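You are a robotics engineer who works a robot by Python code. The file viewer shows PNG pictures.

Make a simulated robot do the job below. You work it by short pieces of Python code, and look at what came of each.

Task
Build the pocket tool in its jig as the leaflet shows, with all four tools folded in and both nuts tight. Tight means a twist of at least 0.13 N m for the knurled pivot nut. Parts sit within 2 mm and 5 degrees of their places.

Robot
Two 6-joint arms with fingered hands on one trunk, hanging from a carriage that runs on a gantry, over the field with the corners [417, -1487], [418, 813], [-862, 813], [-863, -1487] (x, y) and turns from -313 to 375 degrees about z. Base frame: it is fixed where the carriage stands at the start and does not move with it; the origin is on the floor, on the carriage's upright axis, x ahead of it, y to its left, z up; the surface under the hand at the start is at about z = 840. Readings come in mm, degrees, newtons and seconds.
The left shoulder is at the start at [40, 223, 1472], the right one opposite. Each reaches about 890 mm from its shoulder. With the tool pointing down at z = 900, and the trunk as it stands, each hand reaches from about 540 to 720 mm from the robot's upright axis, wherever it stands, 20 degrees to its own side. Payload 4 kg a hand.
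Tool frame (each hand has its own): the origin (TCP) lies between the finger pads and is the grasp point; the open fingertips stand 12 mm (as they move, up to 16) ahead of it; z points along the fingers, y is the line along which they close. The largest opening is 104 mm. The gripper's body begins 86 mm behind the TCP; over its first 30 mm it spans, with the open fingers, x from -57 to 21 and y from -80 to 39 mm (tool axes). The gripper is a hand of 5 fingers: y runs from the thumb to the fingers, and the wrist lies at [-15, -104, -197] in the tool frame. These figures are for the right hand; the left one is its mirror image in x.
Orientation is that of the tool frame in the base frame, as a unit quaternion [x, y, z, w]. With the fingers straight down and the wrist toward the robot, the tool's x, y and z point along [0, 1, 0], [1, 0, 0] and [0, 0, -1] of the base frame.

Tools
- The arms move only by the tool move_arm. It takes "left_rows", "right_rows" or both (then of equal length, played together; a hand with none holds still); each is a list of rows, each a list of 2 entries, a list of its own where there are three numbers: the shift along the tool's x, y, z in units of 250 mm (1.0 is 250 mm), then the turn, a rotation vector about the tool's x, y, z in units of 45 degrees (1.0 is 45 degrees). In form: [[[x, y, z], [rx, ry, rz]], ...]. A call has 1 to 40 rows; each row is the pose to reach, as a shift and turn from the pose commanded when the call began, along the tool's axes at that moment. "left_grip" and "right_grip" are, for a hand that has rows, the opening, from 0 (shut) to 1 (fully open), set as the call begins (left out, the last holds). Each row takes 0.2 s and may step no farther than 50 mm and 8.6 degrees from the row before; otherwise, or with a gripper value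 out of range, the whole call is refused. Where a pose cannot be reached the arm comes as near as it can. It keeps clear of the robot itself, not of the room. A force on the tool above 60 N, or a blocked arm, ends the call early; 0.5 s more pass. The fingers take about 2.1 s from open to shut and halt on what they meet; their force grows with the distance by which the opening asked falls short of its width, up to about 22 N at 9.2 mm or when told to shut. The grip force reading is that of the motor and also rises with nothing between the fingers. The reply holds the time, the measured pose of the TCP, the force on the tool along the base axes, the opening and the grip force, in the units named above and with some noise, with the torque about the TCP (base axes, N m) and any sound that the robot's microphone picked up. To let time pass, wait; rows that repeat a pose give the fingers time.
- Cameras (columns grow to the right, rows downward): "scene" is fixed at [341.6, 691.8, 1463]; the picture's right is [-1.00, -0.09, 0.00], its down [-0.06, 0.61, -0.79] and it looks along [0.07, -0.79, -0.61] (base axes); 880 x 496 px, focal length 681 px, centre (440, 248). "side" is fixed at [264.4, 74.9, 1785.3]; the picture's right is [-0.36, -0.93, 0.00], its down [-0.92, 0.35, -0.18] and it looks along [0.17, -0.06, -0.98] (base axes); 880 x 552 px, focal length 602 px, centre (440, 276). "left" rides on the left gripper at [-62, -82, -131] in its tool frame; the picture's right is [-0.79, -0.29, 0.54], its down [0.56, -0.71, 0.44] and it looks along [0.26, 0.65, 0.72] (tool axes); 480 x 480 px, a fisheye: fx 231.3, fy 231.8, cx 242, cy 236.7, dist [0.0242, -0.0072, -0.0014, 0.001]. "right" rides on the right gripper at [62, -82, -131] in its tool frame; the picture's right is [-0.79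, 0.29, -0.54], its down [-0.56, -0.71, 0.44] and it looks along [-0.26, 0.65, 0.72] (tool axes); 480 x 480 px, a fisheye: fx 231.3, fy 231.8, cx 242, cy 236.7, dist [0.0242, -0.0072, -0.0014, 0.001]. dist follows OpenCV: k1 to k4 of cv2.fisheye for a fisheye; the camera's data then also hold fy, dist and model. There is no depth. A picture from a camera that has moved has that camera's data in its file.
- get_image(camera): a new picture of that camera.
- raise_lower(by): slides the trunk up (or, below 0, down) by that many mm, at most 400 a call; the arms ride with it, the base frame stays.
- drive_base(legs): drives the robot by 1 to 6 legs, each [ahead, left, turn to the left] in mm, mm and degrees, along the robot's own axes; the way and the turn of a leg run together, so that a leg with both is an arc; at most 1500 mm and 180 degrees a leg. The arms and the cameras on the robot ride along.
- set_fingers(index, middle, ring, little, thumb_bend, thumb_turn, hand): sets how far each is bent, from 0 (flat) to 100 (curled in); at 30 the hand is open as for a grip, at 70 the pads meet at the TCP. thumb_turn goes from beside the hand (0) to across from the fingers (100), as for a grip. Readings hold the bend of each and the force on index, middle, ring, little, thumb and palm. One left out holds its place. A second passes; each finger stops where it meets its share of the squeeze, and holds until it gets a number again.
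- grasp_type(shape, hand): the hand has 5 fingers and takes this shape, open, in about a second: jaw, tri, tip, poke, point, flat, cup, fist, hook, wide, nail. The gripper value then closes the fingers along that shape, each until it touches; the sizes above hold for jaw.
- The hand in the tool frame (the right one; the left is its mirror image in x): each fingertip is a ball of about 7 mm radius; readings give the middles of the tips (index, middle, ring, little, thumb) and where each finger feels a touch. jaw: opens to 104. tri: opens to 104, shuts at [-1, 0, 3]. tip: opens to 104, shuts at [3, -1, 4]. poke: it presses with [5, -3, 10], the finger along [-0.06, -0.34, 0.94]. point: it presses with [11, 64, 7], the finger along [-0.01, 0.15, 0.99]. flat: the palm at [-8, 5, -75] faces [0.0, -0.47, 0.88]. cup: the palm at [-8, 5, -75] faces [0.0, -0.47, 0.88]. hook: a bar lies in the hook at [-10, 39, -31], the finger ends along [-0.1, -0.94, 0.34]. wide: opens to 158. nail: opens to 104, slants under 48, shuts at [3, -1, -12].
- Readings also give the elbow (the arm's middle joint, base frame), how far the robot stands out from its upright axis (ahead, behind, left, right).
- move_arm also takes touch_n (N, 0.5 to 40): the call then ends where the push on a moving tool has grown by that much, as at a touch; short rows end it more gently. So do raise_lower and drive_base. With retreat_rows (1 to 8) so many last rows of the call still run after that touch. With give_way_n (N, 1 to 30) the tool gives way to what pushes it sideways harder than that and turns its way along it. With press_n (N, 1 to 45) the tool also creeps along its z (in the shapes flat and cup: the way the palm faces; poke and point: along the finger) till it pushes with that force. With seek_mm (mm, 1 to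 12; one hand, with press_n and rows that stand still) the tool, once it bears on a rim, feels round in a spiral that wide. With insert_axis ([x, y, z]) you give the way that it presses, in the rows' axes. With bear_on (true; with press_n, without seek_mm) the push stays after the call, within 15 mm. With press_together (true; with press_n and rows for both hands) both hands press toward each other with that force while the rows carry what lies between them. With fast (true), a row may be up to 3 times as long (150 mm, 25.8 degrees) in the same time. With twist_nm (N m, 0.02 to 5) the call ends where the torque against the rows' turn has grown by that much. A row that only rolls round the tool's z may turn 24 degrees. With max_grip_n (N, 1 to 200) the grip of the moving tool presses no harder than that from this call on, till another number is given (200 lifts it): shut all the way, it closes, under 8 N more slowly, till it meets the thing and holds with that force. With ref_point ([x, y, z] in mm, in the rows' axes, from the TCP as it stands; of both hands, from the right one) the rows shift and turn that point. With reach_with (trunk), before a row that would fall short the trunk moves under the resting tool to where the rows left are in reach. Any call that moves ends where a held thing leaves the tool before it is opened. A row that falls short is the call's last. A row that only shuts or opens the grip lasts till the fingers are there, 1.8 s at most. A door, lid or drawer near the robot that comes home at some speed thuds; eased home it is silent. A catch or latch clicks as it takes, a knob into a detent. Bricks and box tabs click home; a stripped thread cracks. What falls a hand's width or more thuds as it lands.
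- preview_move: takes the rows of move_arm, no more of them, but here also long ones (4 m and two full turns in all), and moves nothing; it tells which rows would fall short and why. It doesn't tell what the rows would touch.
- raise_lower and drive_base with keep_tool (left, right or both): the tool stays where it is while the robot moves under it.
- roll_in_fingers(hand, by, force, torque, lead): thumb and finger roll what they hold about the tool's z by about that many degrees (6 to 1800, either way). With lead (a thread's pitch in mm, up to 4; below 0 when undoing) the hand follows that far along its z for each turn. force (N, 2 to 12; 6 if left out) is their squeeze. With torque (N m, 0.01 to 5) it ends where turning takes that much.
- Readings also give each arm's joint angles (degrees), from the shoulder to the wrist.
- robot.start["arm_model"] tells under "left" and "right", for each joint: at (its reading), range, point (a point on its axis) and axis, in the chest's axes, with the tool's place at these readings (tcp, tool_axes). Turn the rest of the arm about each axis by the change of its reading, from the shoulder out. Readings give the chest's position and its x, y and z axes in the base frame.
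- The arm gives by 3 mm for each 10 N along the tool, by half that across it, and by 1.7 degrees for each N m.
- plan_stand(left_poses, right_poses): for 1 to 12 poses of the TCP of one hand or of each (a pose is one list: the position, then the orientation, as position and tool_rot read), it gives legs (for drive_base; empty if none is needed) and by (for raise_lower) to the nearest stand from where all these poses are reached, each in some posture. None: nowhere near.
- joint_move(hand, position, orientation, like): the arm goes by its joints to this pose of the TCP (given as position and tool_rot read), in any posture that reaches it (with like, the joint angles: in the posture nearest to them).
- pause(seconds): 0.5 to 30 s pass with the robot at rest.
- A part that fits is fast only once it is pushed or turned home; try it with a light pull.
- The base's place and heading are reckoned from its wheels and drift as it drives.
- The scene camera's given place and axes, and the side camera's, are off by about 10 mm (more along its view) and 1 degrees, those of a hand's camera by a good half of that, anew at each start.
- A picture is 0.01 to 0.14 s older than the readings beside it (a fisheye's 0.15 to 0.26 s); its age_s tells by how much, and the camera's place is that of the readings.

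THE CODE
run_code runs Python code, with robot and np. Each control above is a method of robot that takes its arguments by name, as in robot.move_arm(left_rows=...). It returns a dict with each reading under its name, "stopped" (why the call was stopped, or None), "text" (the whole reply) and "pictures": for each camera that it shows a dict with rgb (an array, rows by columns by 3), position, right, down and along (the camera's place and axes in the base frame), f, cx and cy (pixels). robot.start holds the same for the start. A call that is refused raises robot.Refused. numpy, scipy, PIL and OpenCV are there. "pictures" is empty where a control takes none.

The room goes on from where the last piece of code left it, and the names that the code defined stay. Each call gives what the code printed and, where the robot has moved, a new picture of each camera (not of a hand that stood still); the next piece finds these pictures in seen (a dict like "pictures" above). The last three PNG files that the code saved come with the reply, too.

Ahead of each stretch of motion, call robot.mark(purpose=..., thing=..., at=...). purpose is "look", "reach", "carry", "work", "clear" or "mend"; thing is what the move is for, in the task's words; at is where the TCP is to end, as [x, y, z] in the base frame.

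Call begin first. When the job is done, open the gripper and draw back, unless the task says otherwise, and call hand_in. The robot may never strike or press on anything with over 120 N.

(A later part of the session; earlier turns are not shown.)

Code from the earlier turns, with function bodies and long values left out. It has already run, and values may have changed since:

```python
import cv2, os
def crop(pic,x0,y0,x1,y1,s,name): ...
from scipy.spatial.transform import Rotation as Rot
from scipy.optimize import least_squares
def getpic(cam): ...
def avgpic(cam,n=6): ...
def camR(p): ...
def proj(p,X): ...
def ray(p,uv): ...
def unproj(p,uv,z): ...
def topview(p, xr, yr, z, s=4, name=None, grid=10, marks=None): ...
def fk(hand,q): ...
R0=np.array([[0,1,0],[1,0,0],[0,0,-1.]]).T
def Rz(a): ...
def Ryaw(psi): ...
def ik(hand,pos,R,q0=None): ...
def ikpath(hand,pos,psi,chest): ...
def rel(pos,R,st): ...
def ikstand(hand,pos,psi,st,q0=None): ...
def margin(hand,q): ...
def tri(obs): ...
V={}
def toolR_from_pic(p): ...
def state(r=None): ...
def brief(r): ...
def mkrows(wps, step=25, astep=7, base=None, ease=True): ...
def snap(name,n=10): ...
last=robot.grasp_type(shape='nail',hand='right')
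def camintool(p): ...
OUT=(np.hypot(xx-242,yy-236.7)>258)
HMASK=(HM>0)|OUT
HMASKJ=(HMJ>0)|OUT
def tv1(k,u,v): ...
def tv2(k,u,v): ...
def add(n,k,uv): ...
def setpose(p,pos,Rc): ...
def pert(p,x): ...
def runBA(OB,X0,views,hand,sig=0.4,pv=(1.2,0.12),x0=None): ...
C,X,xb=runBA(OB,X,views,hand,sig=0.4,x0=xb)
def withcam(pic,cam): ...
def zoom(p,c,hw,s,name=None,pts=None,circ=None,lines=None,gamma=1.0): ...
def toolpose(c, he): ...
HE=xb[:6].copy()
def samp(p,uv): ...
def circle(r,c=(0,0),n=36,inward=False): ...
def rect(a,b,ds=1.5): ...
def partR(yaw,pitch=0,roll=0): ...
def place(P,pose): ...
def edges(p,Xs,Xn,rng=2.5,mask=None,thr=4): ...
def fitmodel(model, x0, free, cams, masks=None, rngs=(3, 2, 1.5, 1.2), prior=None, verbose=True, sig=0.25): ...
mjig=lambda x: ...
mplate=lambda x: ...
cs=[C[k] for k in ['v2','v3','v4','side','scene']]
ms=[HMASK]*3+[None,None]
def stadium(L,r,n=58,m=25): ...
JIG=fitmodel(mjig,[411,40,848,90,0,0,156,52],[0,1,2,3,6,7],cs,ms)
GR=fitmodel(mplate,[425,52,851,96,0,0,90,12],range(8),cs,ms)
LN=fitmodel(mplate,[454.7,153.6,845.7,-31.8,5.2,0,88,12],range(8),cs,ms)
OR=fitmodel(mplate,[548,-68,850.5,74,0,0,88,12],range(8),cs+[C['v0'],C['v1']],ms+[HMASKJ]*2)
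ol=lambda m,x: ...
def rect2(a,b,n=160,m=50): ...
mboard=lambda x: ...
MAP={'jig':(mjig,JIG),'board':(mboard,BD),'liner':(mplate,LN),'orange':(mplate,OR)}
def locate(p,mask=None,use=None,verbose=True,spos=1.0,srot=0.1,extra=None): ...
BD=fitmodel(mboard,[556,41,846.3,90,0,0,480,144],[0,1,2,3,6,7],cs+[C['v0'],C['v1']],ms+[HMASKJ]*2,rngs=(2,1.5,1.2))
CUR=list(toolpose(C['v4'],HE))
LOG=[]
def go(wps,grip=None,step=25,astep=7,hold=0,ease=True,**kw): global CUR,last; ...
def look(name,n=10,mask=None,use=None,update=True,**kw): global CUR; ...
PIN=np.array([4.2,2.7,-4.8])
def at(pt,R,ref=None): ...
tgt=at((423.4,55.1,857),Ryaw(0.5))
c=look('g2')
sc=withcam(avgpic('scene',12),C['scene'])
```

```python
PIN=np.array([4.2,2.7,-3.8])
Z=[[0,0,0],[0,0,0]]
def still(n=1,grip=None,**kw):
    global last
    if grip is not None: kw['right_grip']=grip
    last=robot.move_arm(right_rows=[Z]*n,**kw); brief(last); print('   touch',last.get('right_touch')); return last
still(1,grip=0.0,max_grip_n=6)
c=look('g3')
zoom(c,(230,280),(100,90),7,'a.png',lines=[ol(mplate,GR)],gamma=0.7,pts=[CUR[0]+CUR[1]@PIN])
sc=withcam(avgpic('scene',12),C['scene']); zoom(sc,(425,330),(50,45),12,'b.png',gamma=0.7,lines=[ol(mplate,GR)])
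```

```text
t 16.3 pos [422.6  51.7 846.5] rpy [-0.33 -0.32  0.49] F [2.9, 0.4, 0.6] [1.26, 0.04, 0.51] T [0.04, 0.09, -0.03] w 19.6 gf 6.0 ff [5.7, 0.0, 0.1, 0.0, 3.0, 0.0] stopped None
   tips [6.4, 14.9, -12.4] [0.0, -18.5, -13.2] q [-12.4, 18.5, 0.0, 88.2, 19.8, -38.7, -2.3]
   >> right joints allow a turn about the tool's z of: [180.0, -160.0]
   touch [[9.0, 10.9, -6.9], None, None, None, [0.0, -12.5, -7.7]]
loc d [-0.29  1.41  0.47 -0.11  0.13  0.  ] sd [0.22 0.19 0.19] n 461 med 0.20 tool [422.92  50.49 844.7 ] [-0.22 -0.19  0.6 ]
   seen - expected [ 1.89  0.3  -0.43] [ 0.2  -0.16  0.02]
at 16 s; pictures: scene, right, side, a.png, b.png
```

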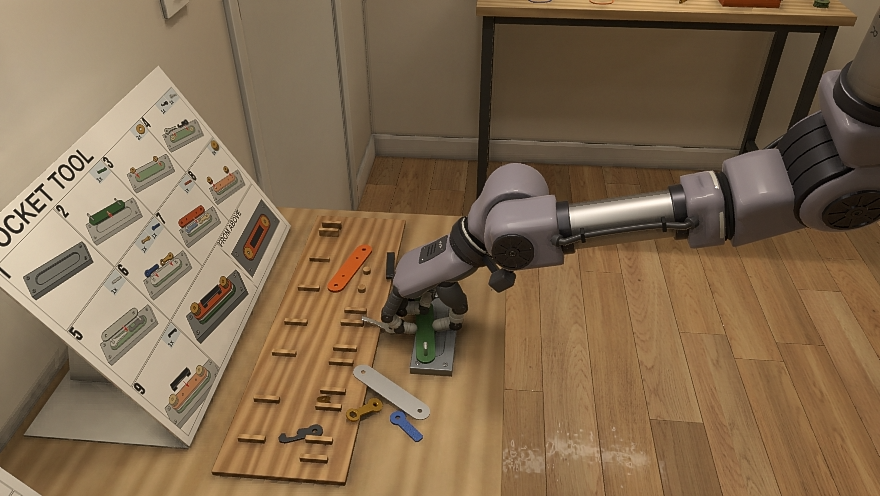

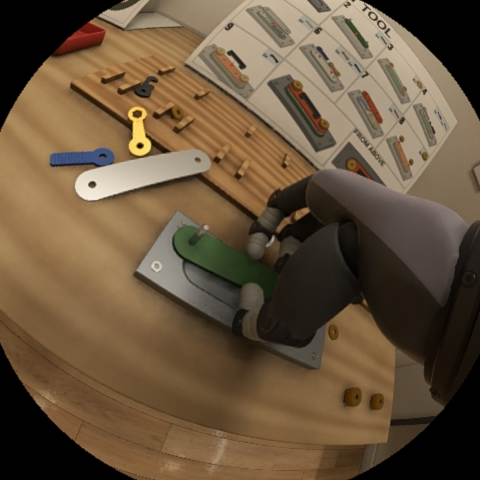

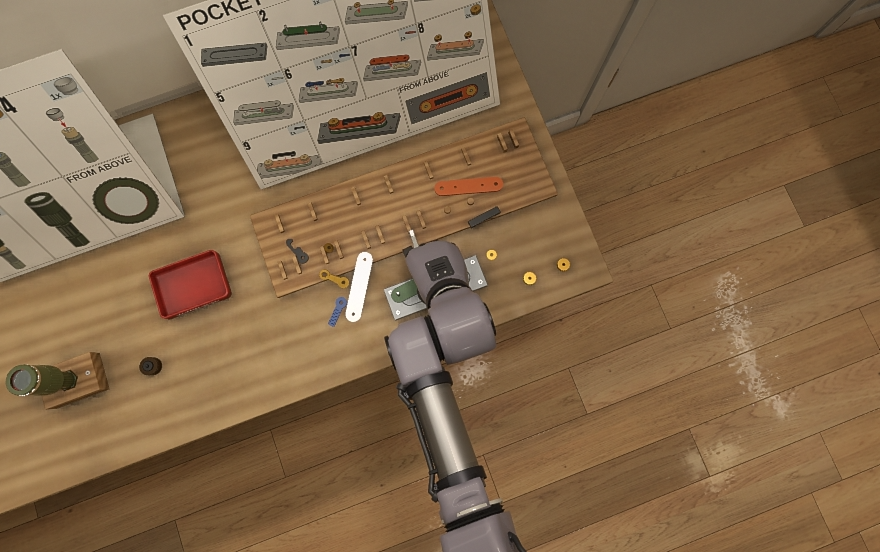

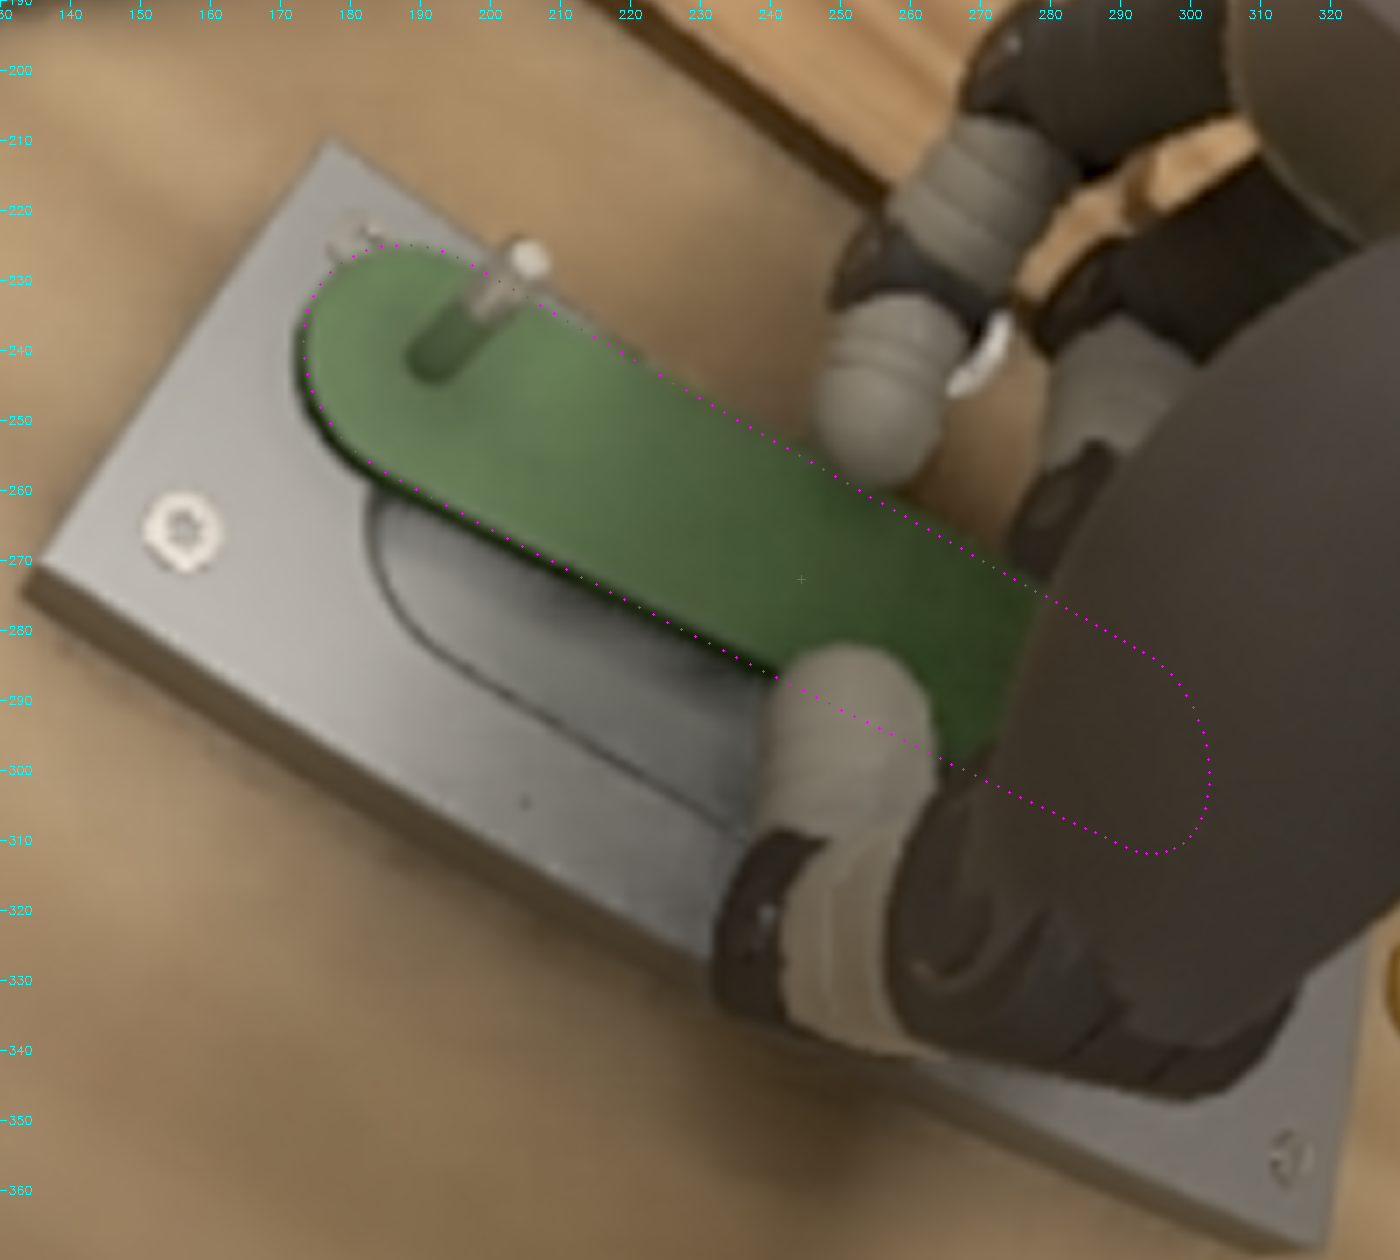

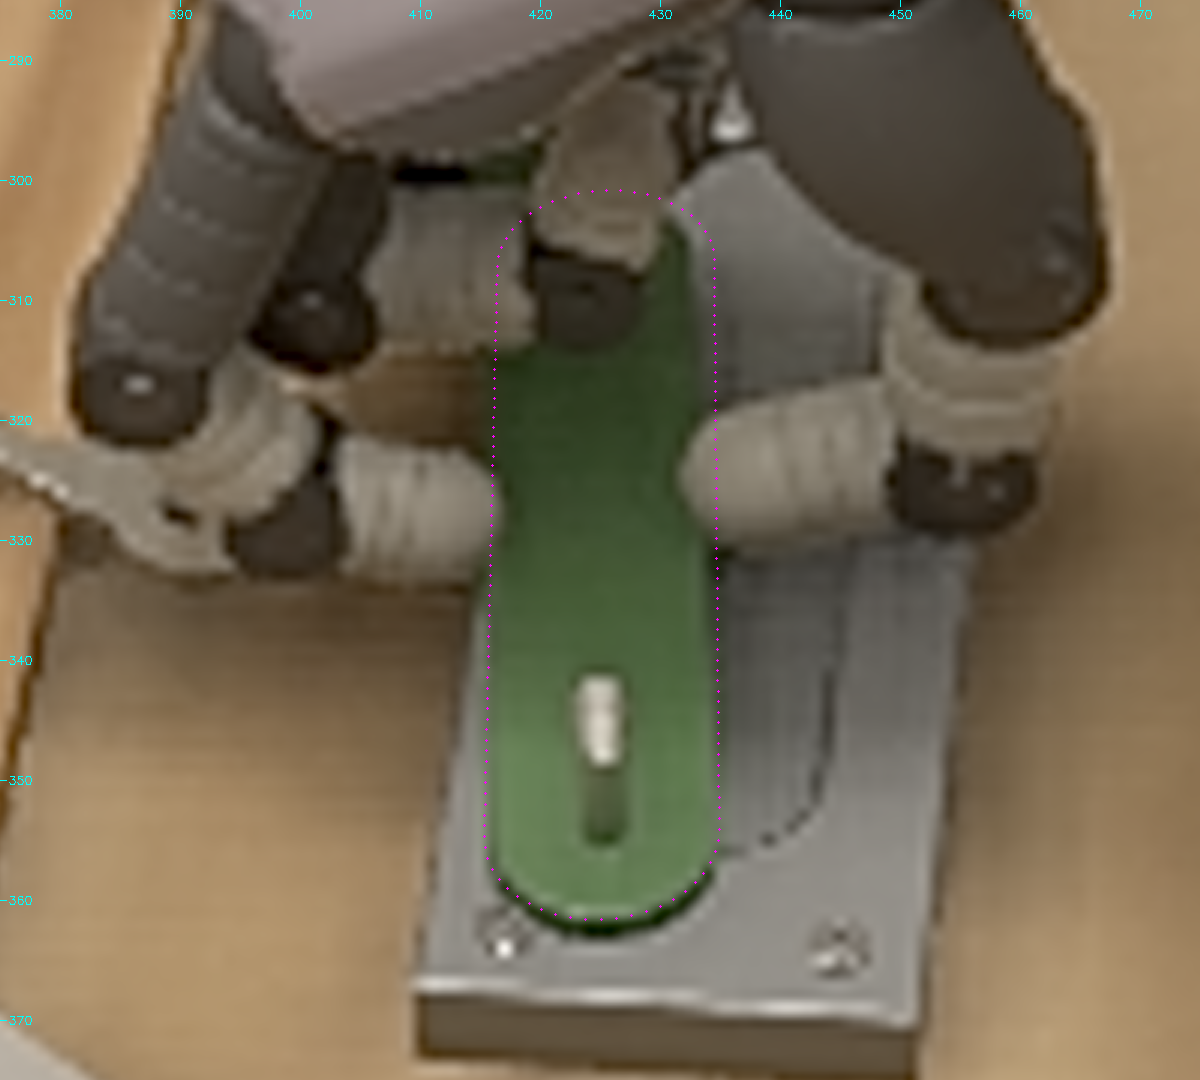

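```python
robot.mark(purpose='carry',thing='green bottom scale',at=[408,36,844])
go([(CUR[0]+[0,0,6],CUR[1])],step=2,ease=False,hold=2)
print(last['right_touch'])
HM2=np.zeros((480,480),np.uint8); cv2.fillPoly(HM2,[np.array([(310,165),(345,165),(400,178),(480,212),(480,480),(440,410),(400,385),(375,345),(358,318),(335,330),(310,350),(280,353),(228,345),(228,315),(237,285),(250,277),(268,280),(272,268),(243,265),(243,235),(255,205),(275,177)])],1); HMASK2=(HM2>0)|OUT
c=look('g4',mask=HMASK2|HMASK)
sc=withcam(avgpic('scene',12),C['scene'])
zoom(c,(230,280),(100,90),7,'a.png',lines=[ol(mplate,GR+[0,0,6,0,0,0,0,0])],gamma=0.7,pts=[CUR[0]+CUR[1]@PIN])
zoom(sc,(425,330),(50,45),12,'b.png',gamma=0.7,lines=[ol(mplate,GR+[0,0,6,0,0,0,0,0])])
```

```text
t 17.5 pos [420.5  51.  850.4] rpy [-0.32 -0.16  0.49] F [-0.5, -0.5, 0.2] [-0.06, 0.11, -0.62] T [-0.01, 0.01, 0.02] w 17.6 gf 6.3 ff [4.9, 0.0, 0.0, 0.0, 5.0, 0.0] stopped None
   tips [7.0, 14.1, -12.0] [-0.3, -18.4, -13.1] q [-13.0, 19.0, 0.0, 89.7, 19.7, -39.5, -1.7]
   >> right joints allow a turn about the tool's z of: [180.0, -160.0]
[[2.8, 10.3, -5.2], None, None, None, [-2.3, -14.0, -5.9]]
loc d [ 1.14  1.66  1.01 -0.07  0.05  0.09] sd [0.24 0.19 0.18] n 455 med 0.19 tool [420.6   49.83 850.91] [-0.4   0.03  0.58]
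   seen - expected [-2.32 -0.66  0.21] [-0.18  0.21 -0.02]
at 18 s; pictures: scene, right, side, a.png, b.png
```

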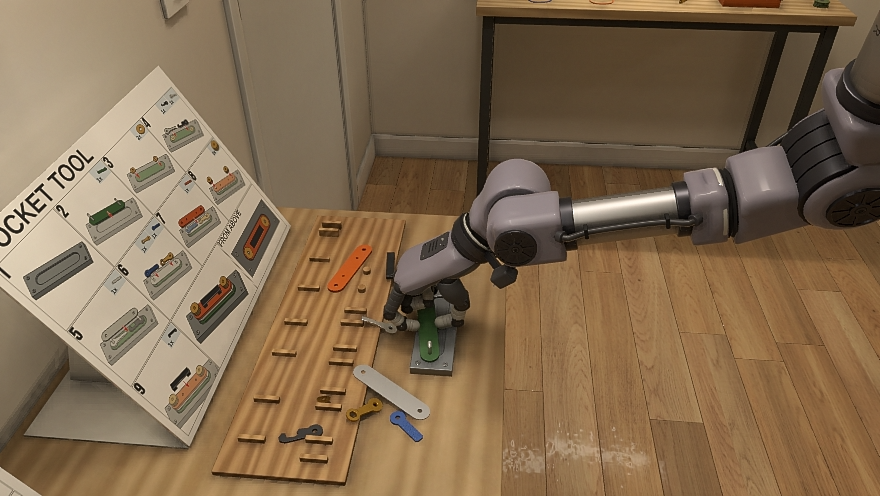

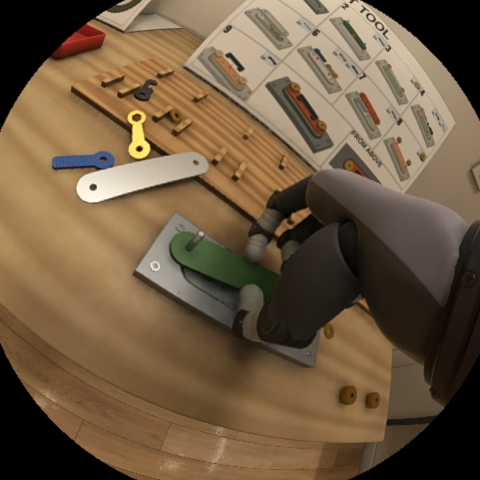

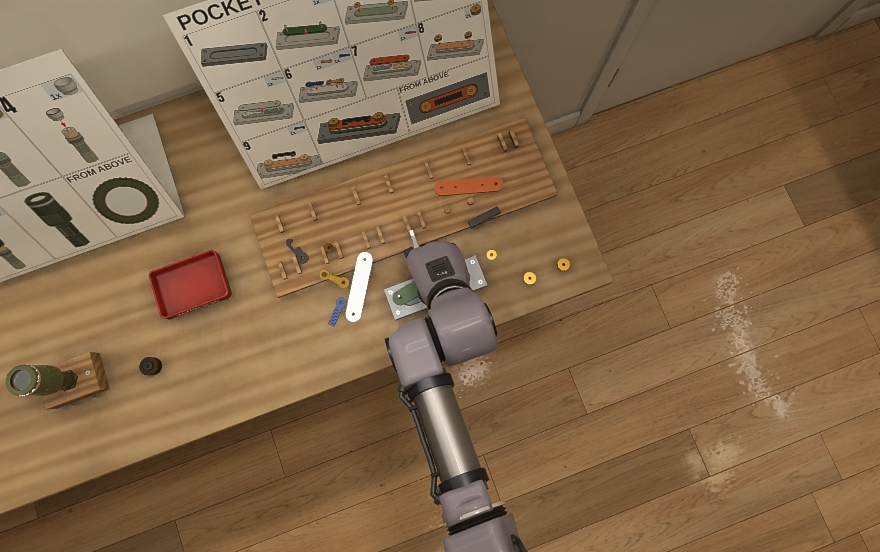

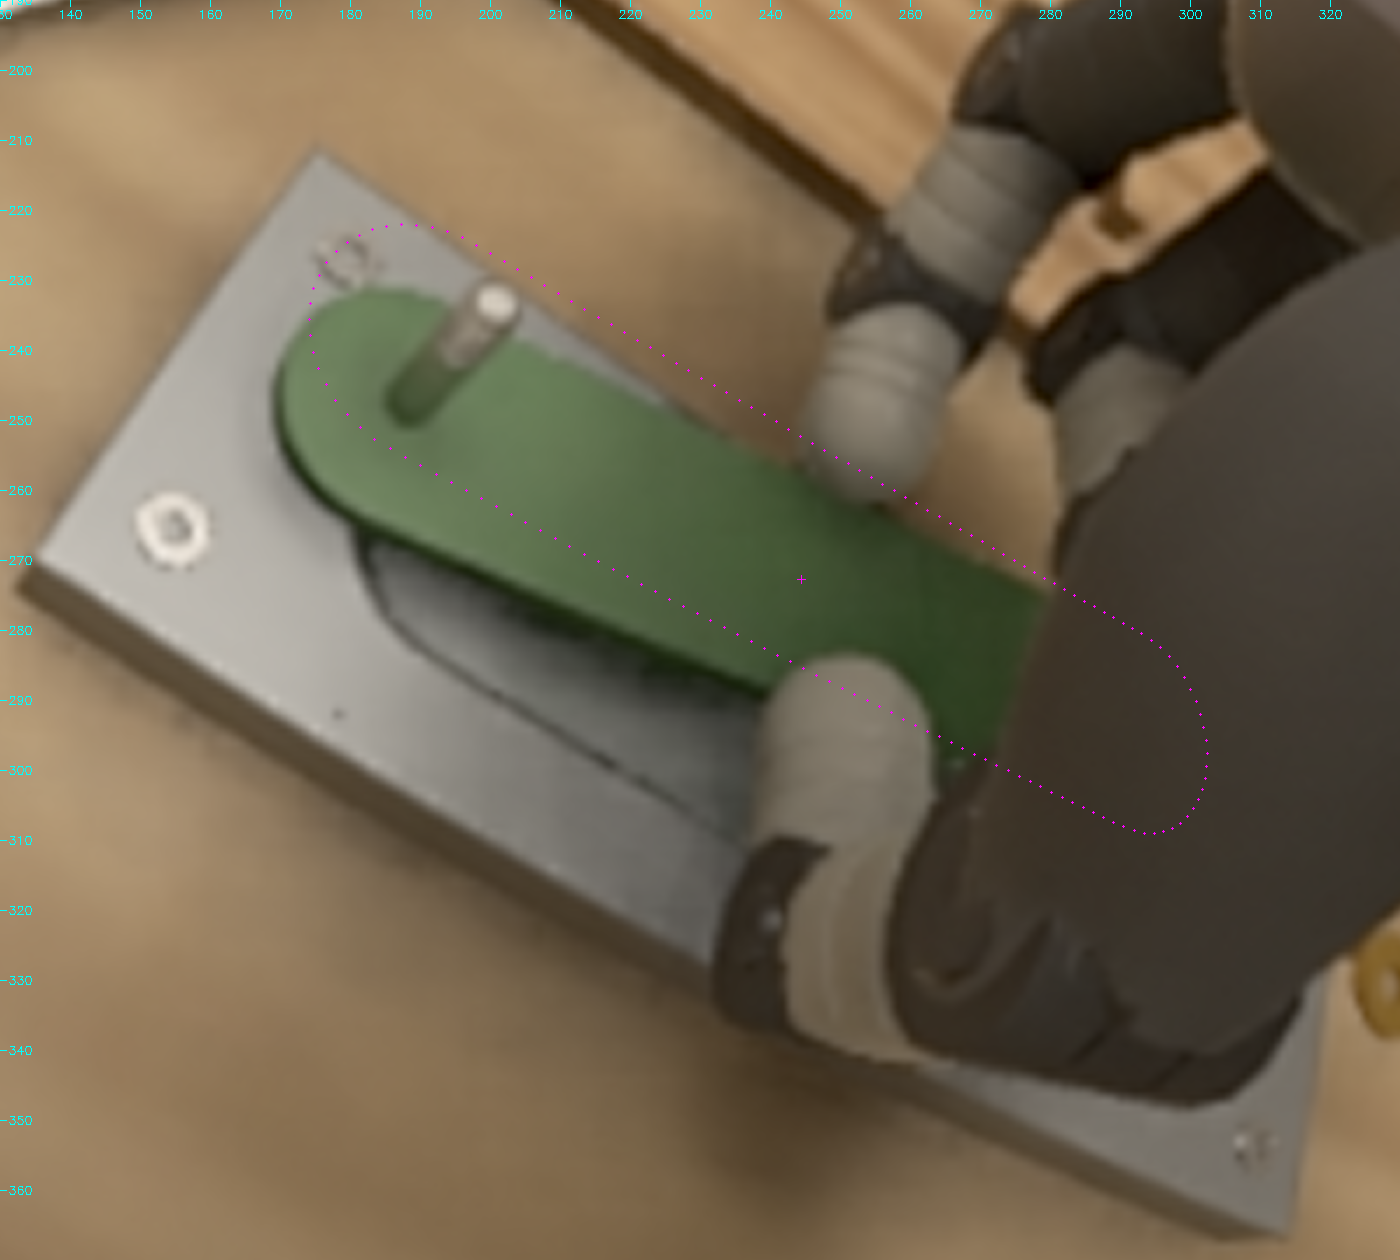

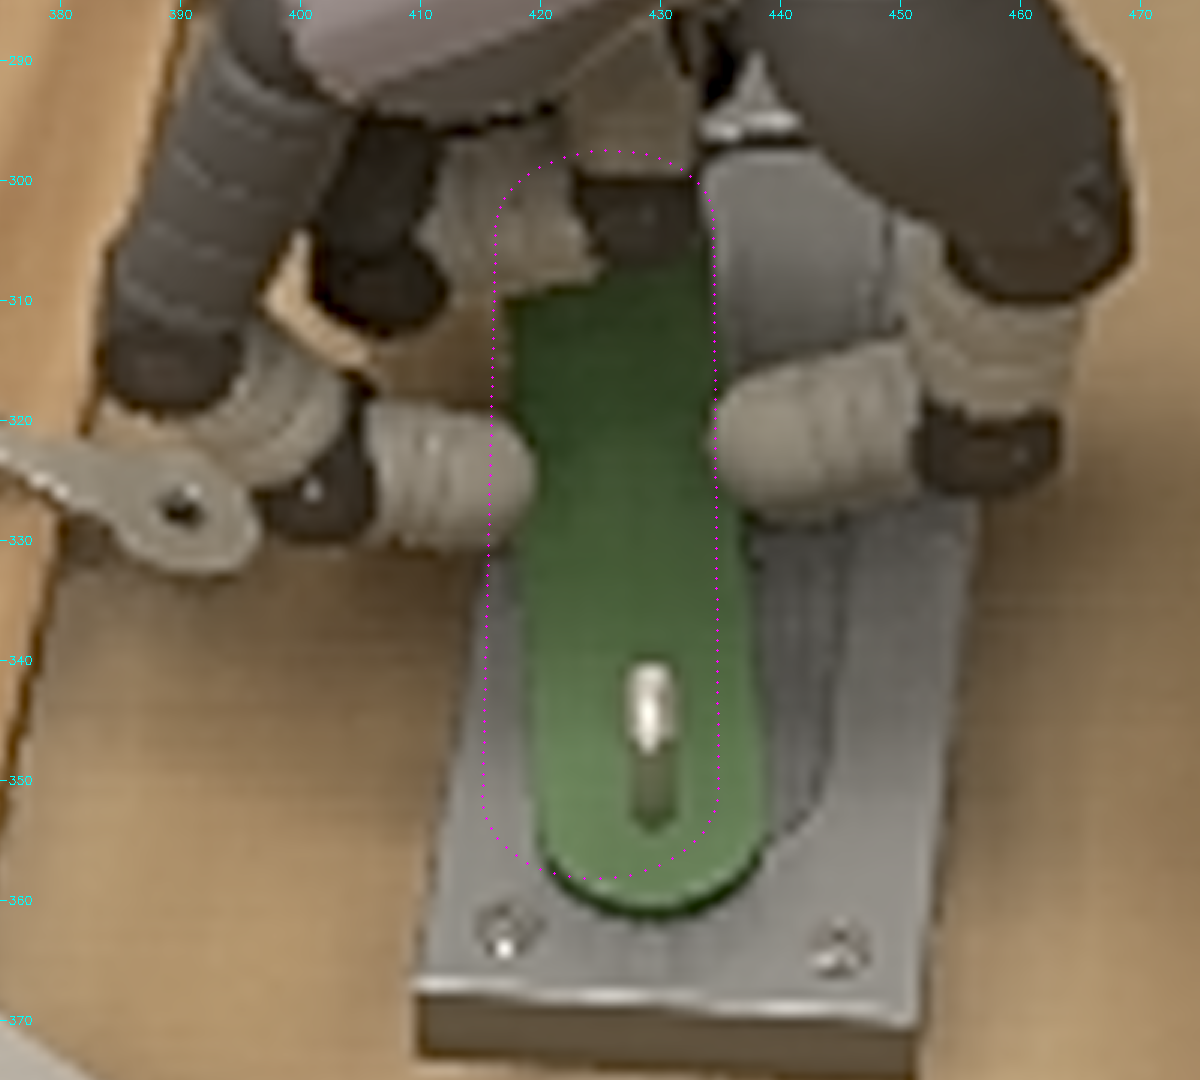

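```python
ptip=tri([(C['v4'],(192.4,251.7)),(C['g1'],(202.3,230.3)),(C['g2'],(206,224.9)),(C['v2'],(239,423))]); print('post tip',ptip,partR(*GR[3:6]).T@(ptip-GR[:3]))
for k in ['v4','g1','g2','v2']: print(proj(C[k],ptip))
def scmask(poly):
    m=np.zeros((496,880),np.uint8); cv2.fillPoly(m,[np.array(poly)],1); return m>0
msc=scmask([(300,100),(600,100),(600,332),(300,332)])
x0=GR.copy(); x0[:6]=[420.5,55,857.5,100,-2,0]; x0[6:]=[87.8,12.1]
G4=fitmodel(mplate,x0,range(6),[c,sc],[HMASK2,msc],rngs=(4,3,2,1.5,1.2))
G4b=fitmodel(mplate,G4,range(6),[c],[HMASK2],rngs=(1.5,1.2))
t2=tri([(c,(200.6,233)),(sc,(429.2,341.6))]); print(t2, partR(*G4[3:6]).T@(t2-G4[:3]))
zoom(c,(230,280),(100,90),7,'a.png',lines=[ol(mplate,G4)],gamma=0.7,pts=[G4[:3]+partR(*G4[3:6])@[43.9,0,17.5]])
zoom(sc,(425,330),(50,45),12,'b.png',gamma=0.7,lines=[ol(mplate,G4)],pts=[G4[:3]+partR(*G4[3:6])@[43.9,0,17.5]])
```

```text
post tip [418.72  98.89 873.79] [44.12  0.52 20.32]
[192.23 251.72]
[202.12 230.36]
[205.87 224.79]
[239.28 422.95]
fit [420.83  54.18 857.41  98.91  -2.49   0.47  87.8   12.1 ] sd [0.2  0.11 0.35 0.33 0.51 0.4 ] [(77, 0.11), (68, 0.19)]
fit [421.28  54.29 856.71 100.03  -0.77   0.64  87.8   12.1 ] sd [2.76 0.25 4.66 0.96 1.47 3.29] [(78, 0.12)]
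[413.53  98.43 876.27] [43.99  0.54 20.78]
at 18 s; pictures: a.png, b.png
```

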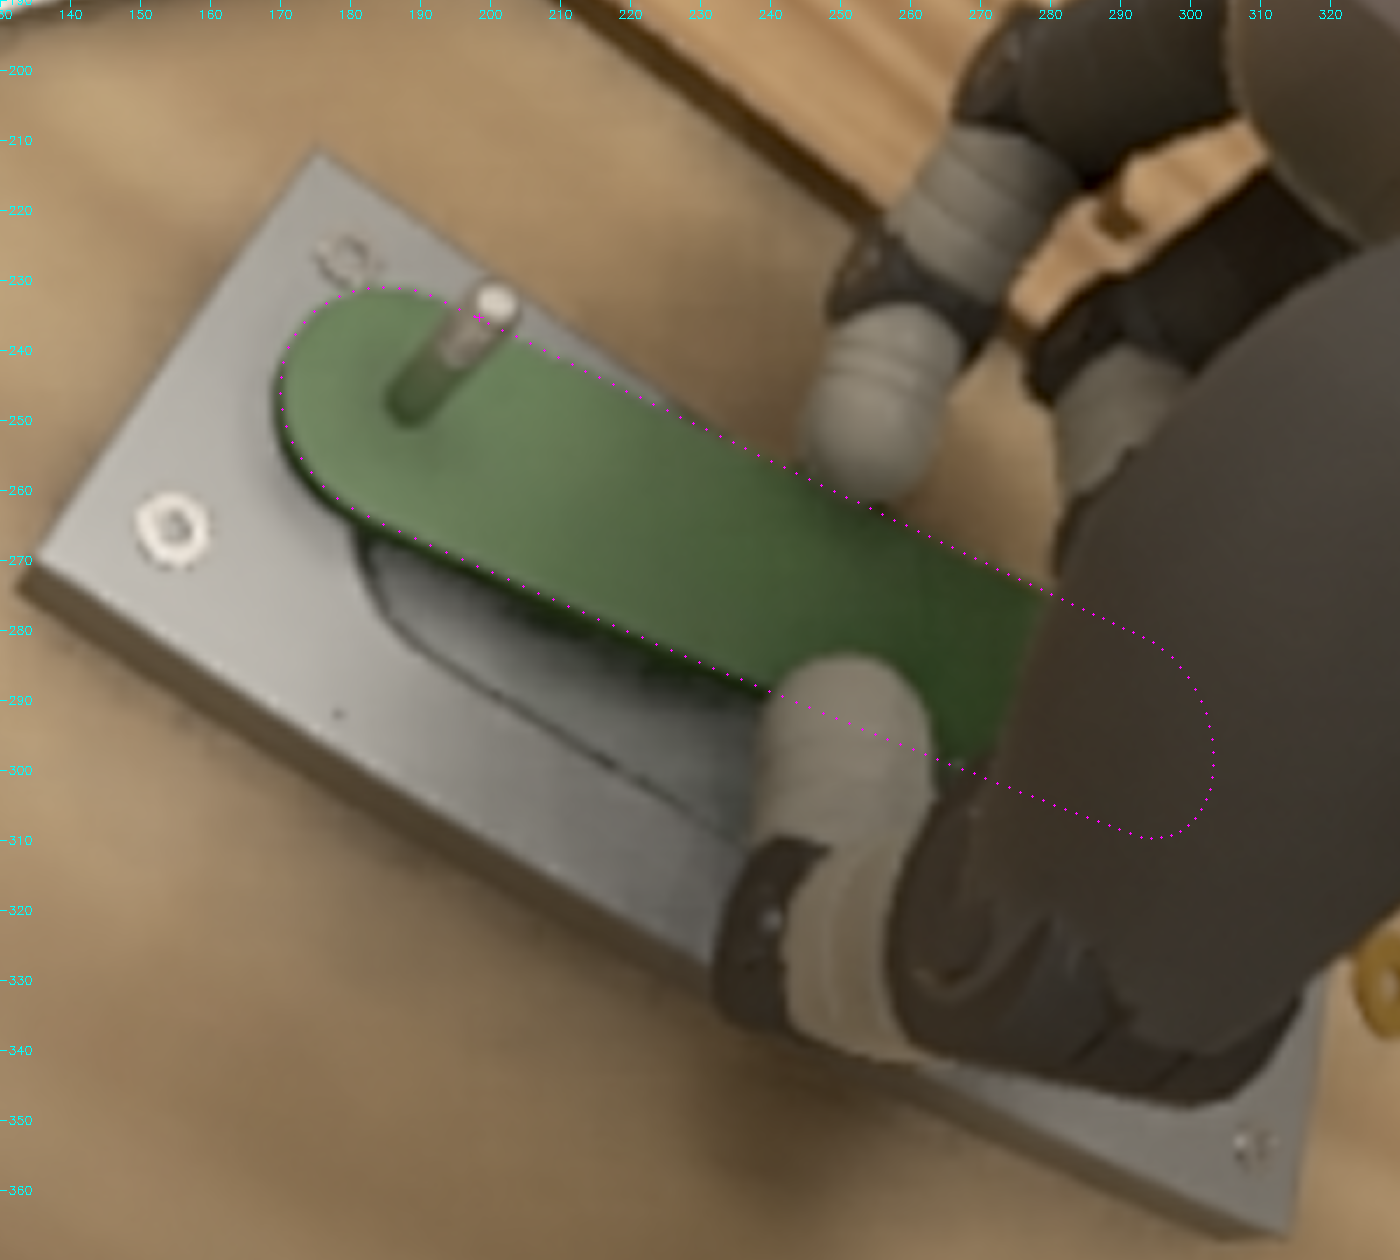

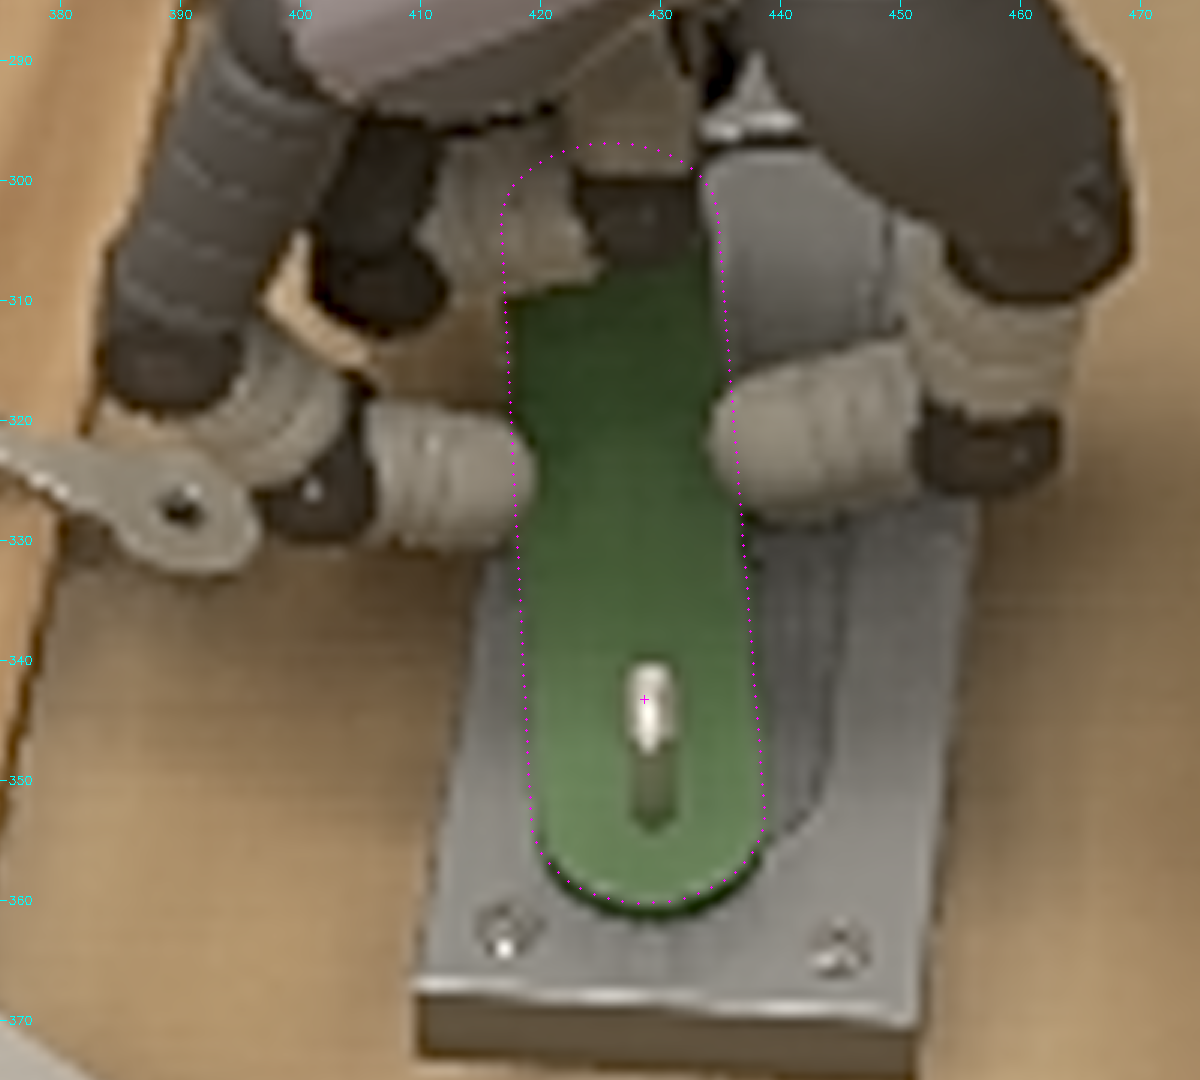

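```python
def inhand(x): # part pose -> (offset, rotation) in the tool frame
    return CUR[1].T@(x[:3]-CUR[0]), CUR[1].T@partR(*x[3:6])
def toolfor(ih,pos,yaw,pitch=0,roll=0):
    R=partR(yaw,pitch,roll)@ih[1].T; return np.array(pos,float)-R@ih[0],R
def partnow(ih,x):
    y=np.array(x,float); y[:3]=CUR[0]+CUR[1]@ih[0]; e=Rot.from_matrix(CUR[1]@ih[1]).as_euler('ZYX',degrees=True); y[3:6]=[e[0],-e[1],e[2]]; return y
G4[3:6]=[99.2,-1.8,0]
IH=inhand(G4); print(IH[0])
go([toolfor(IH,(410.4,40.0,856),90.07)],step=6,astep=3,hold=1)
c=look('g5',mask=HMASK2|HMASK)
sc=withcam(avgpic('scene',12),C['scene'])
msc=scmask([(300,100),(600,100),(600,328),(300,328)])
G5=fitmodel(mplate,partnow(IH,G4),range(6),[c,sc],[HMASK2,msc],rngs=(3,2,1.5,1.2))
zoom(c,(230,280),(100,90),7,'a.png',lines=[ol(mplate,G5)],gamma=0.7,pts=[G5[:3]+partR(*G5[3:6])@[43.9,0,20.5]])
zoom(sc,(425,330),(50,45),12,'b.png',gamma=0.7,lines=[ol(mplate,G5)],pts=[G5[:3]+partR(*G5[3:6])@[43.9,0,20.5]])
```

```text
[ 4.3   0.27 -6.54]
t 19.1 pos [408.3  37.2 848.5] rpy [ 1.69  0.21 -8.6 ] F [-0.4, 0.0, -0.9]  T [-0.02, -0.01, 0.0] w 17.6 gf 5.5 ff [4.9, 0.1, 0.0, 0.0, 5.1, 0.0] stopped None
   tips [7.0, 14.1, -12.0] [-0.3, -18.4, -13.1] q [-14.8, 19.6, 0.0, 89.3, 14.3, -37.8, 11.5]
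   >> right joints allow a turn about the tool's z of: [170.0, -160.0]
loc d [-0.03  0.44  0.86 -0.06  0.09  0.01] sd [0.24 0.21 0.23] n 474 med 0.23 tool [409.28  36.88 849.16] [ 1.69  0.31 -8.49]
   seen - expected [-0.2   0.94 -0.21] [ 0.31 -0.03  0.05]
fit [410.07  40.97 856.26  90.32   0.     0.76  87.8   12.1 ] sd [0.29 0.11 0.49 0.42 0.64 0.41] [(76, 0.09), (63, 0.19)]
at 19 s; pictures: scene, right, side, a.png, b.png
```

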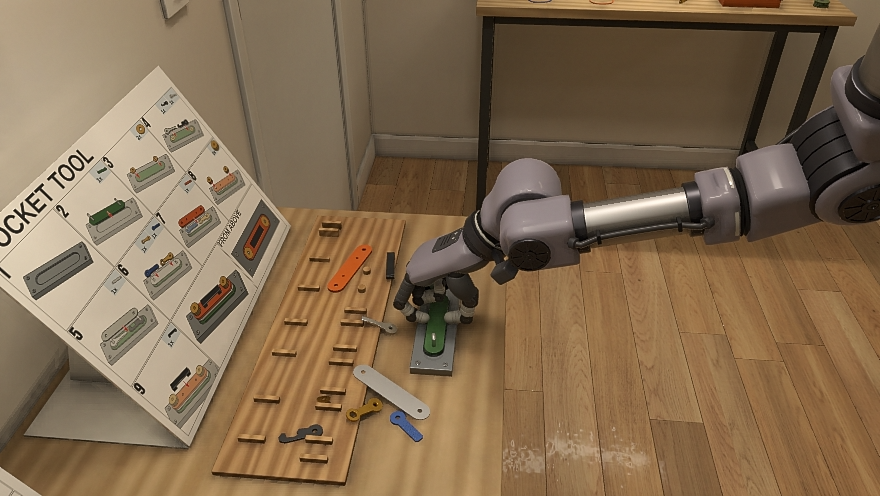

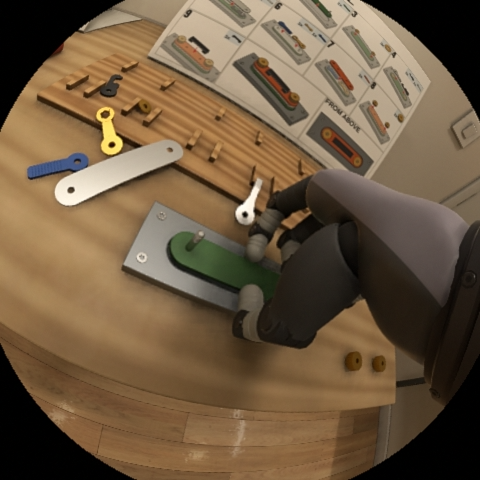

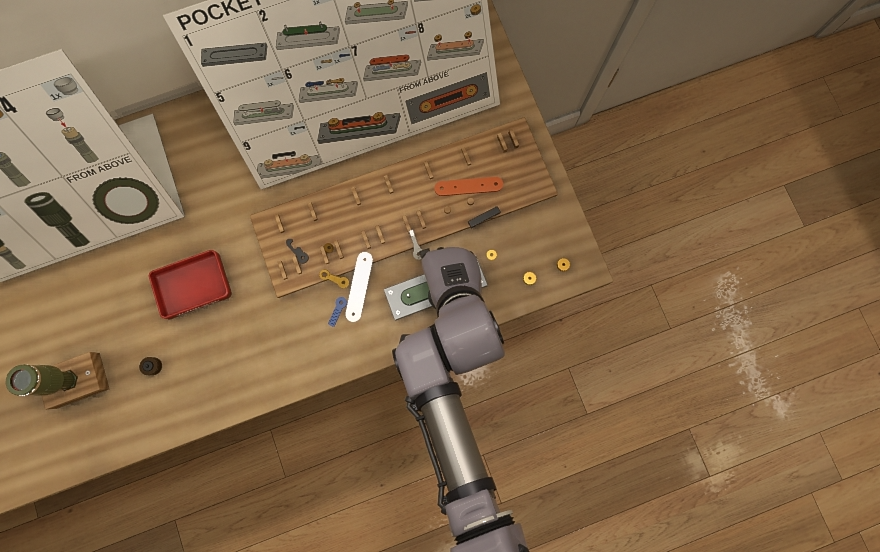

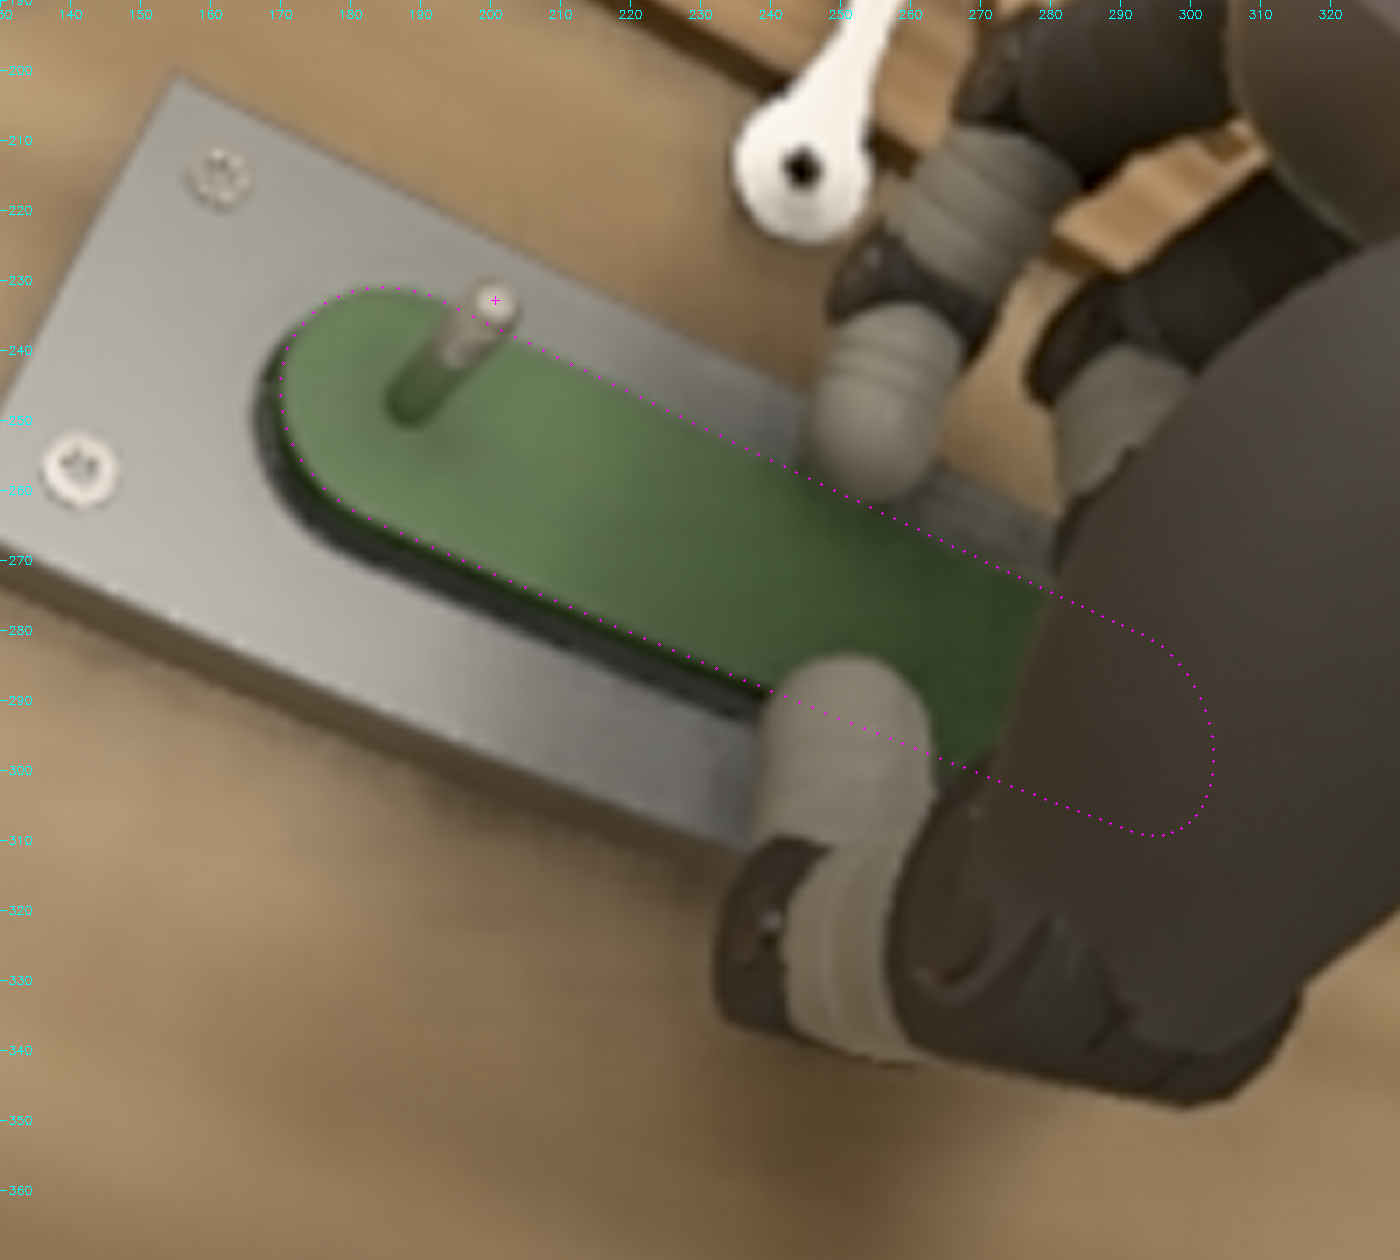

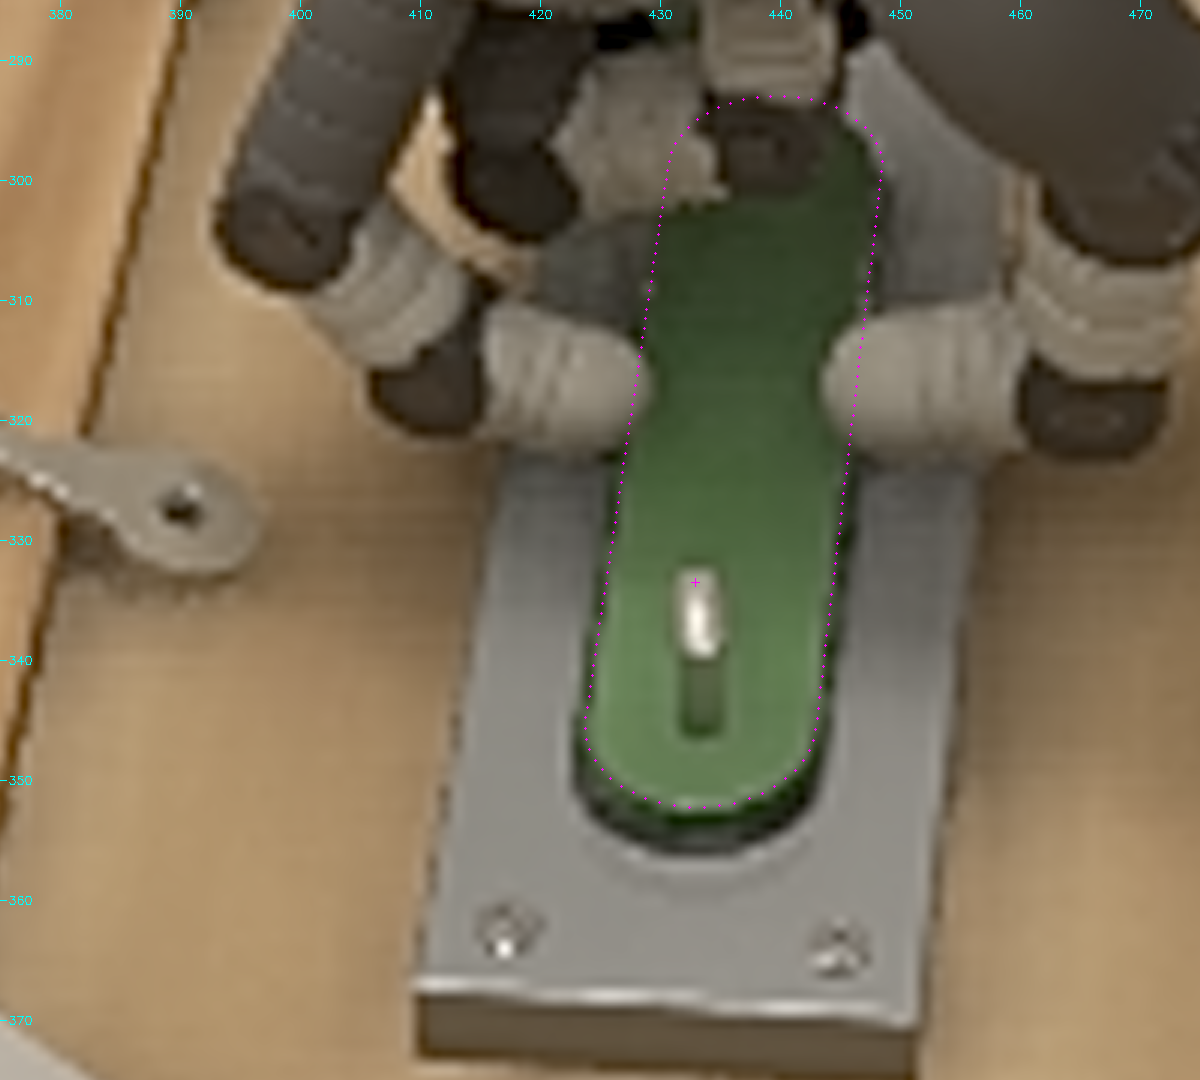

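```python
IH=inhand(G5)
go([toolfor(IH,(410.5,40.1,854),90.1,0,0.7),toolfor(IH,(410.5,40.1,848),90.1,0,0.7)],step=1.2,ease=False,touch_n=2.5)
print(last['right_touch'])
c=look('g6',mask=HMASK2|HMASK)
sc=withcam(avgpic('scene',12),C['scene'])
msc=scmask([(300,100),(600,100),(600,331),(300,331)])
G6=fitmodel(mplate,partnow(IH,G5),range(6),[c,sc],[HMASK2,msc],rngs=(3,2,1.5,1.2))
zoom(c,(230,280),(100,90),7,'a.png',lines=[ol(mplate,G6)],gamma=0.7,pts=[G6[:3]+partR(*G6[3:6])@[43.9,0,20.5]])
zoom(sc,(425,330),(50,45),12,'b.png',gamma=0.7,lines=[ol(mplate,G6)],pts=[G6[:3]+partR(*G6[3:6])@[43.9,0,20.5]])
```

```text
t 20.9 pos [410.9  37.5 846.8] rpy [ 1.62  0.12 -8.51] F [-0.7, 0.7, -0.2]  T [-0.02, 0.02, -0.01] w 17.1 gf 6.1 ff [5.9, 0.1, 0.0, 0.1, 5.9, 0.1] stopped stopped in row 6 (right hand): the force on the tool changed by as much as was asked; the commanded pose now lies on the row's line, as far along as the tool got
   tips [7.0, 14.1, -12.0] [-0.3, -18.4, -13.1] q [-14.4, 19.4, 0.0, 88.3, 14.6, -37.3, 10.9]
   >> right joints allow a turn about the tool's z of: [170.0, -160.0]
   >> stopped in row 6 (right hand): the force on the tool changed by as much as was asked; the commanded pose now lies on the row's line, as far along as the tool got
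[[4.9, 10.2, -6.5], None, None, None, [-1.6, -13.9, -6.3]]
loc d [-0.23  0.51  0.5  -0.05  0.1   0.  ] sd [0.23 0.2  0.23] n 477 med 0.23 tool [410.33  35.79 845.23] [ 1.73  0.24 -8.42]
   seen - expected [ 0.62 -0.22  4.34] [ 0.03 -0.    0.29]
fit [411.39  40.02 851.32  90.05   1.31   0.38  87.8   12.1 ] sd [0.35 0.12 0.56 0.48 0.7  0.43] [(79, 0.11), (60, 0.29)]
at 21 s; pictures: scene, right, side, a.png, b.png
```

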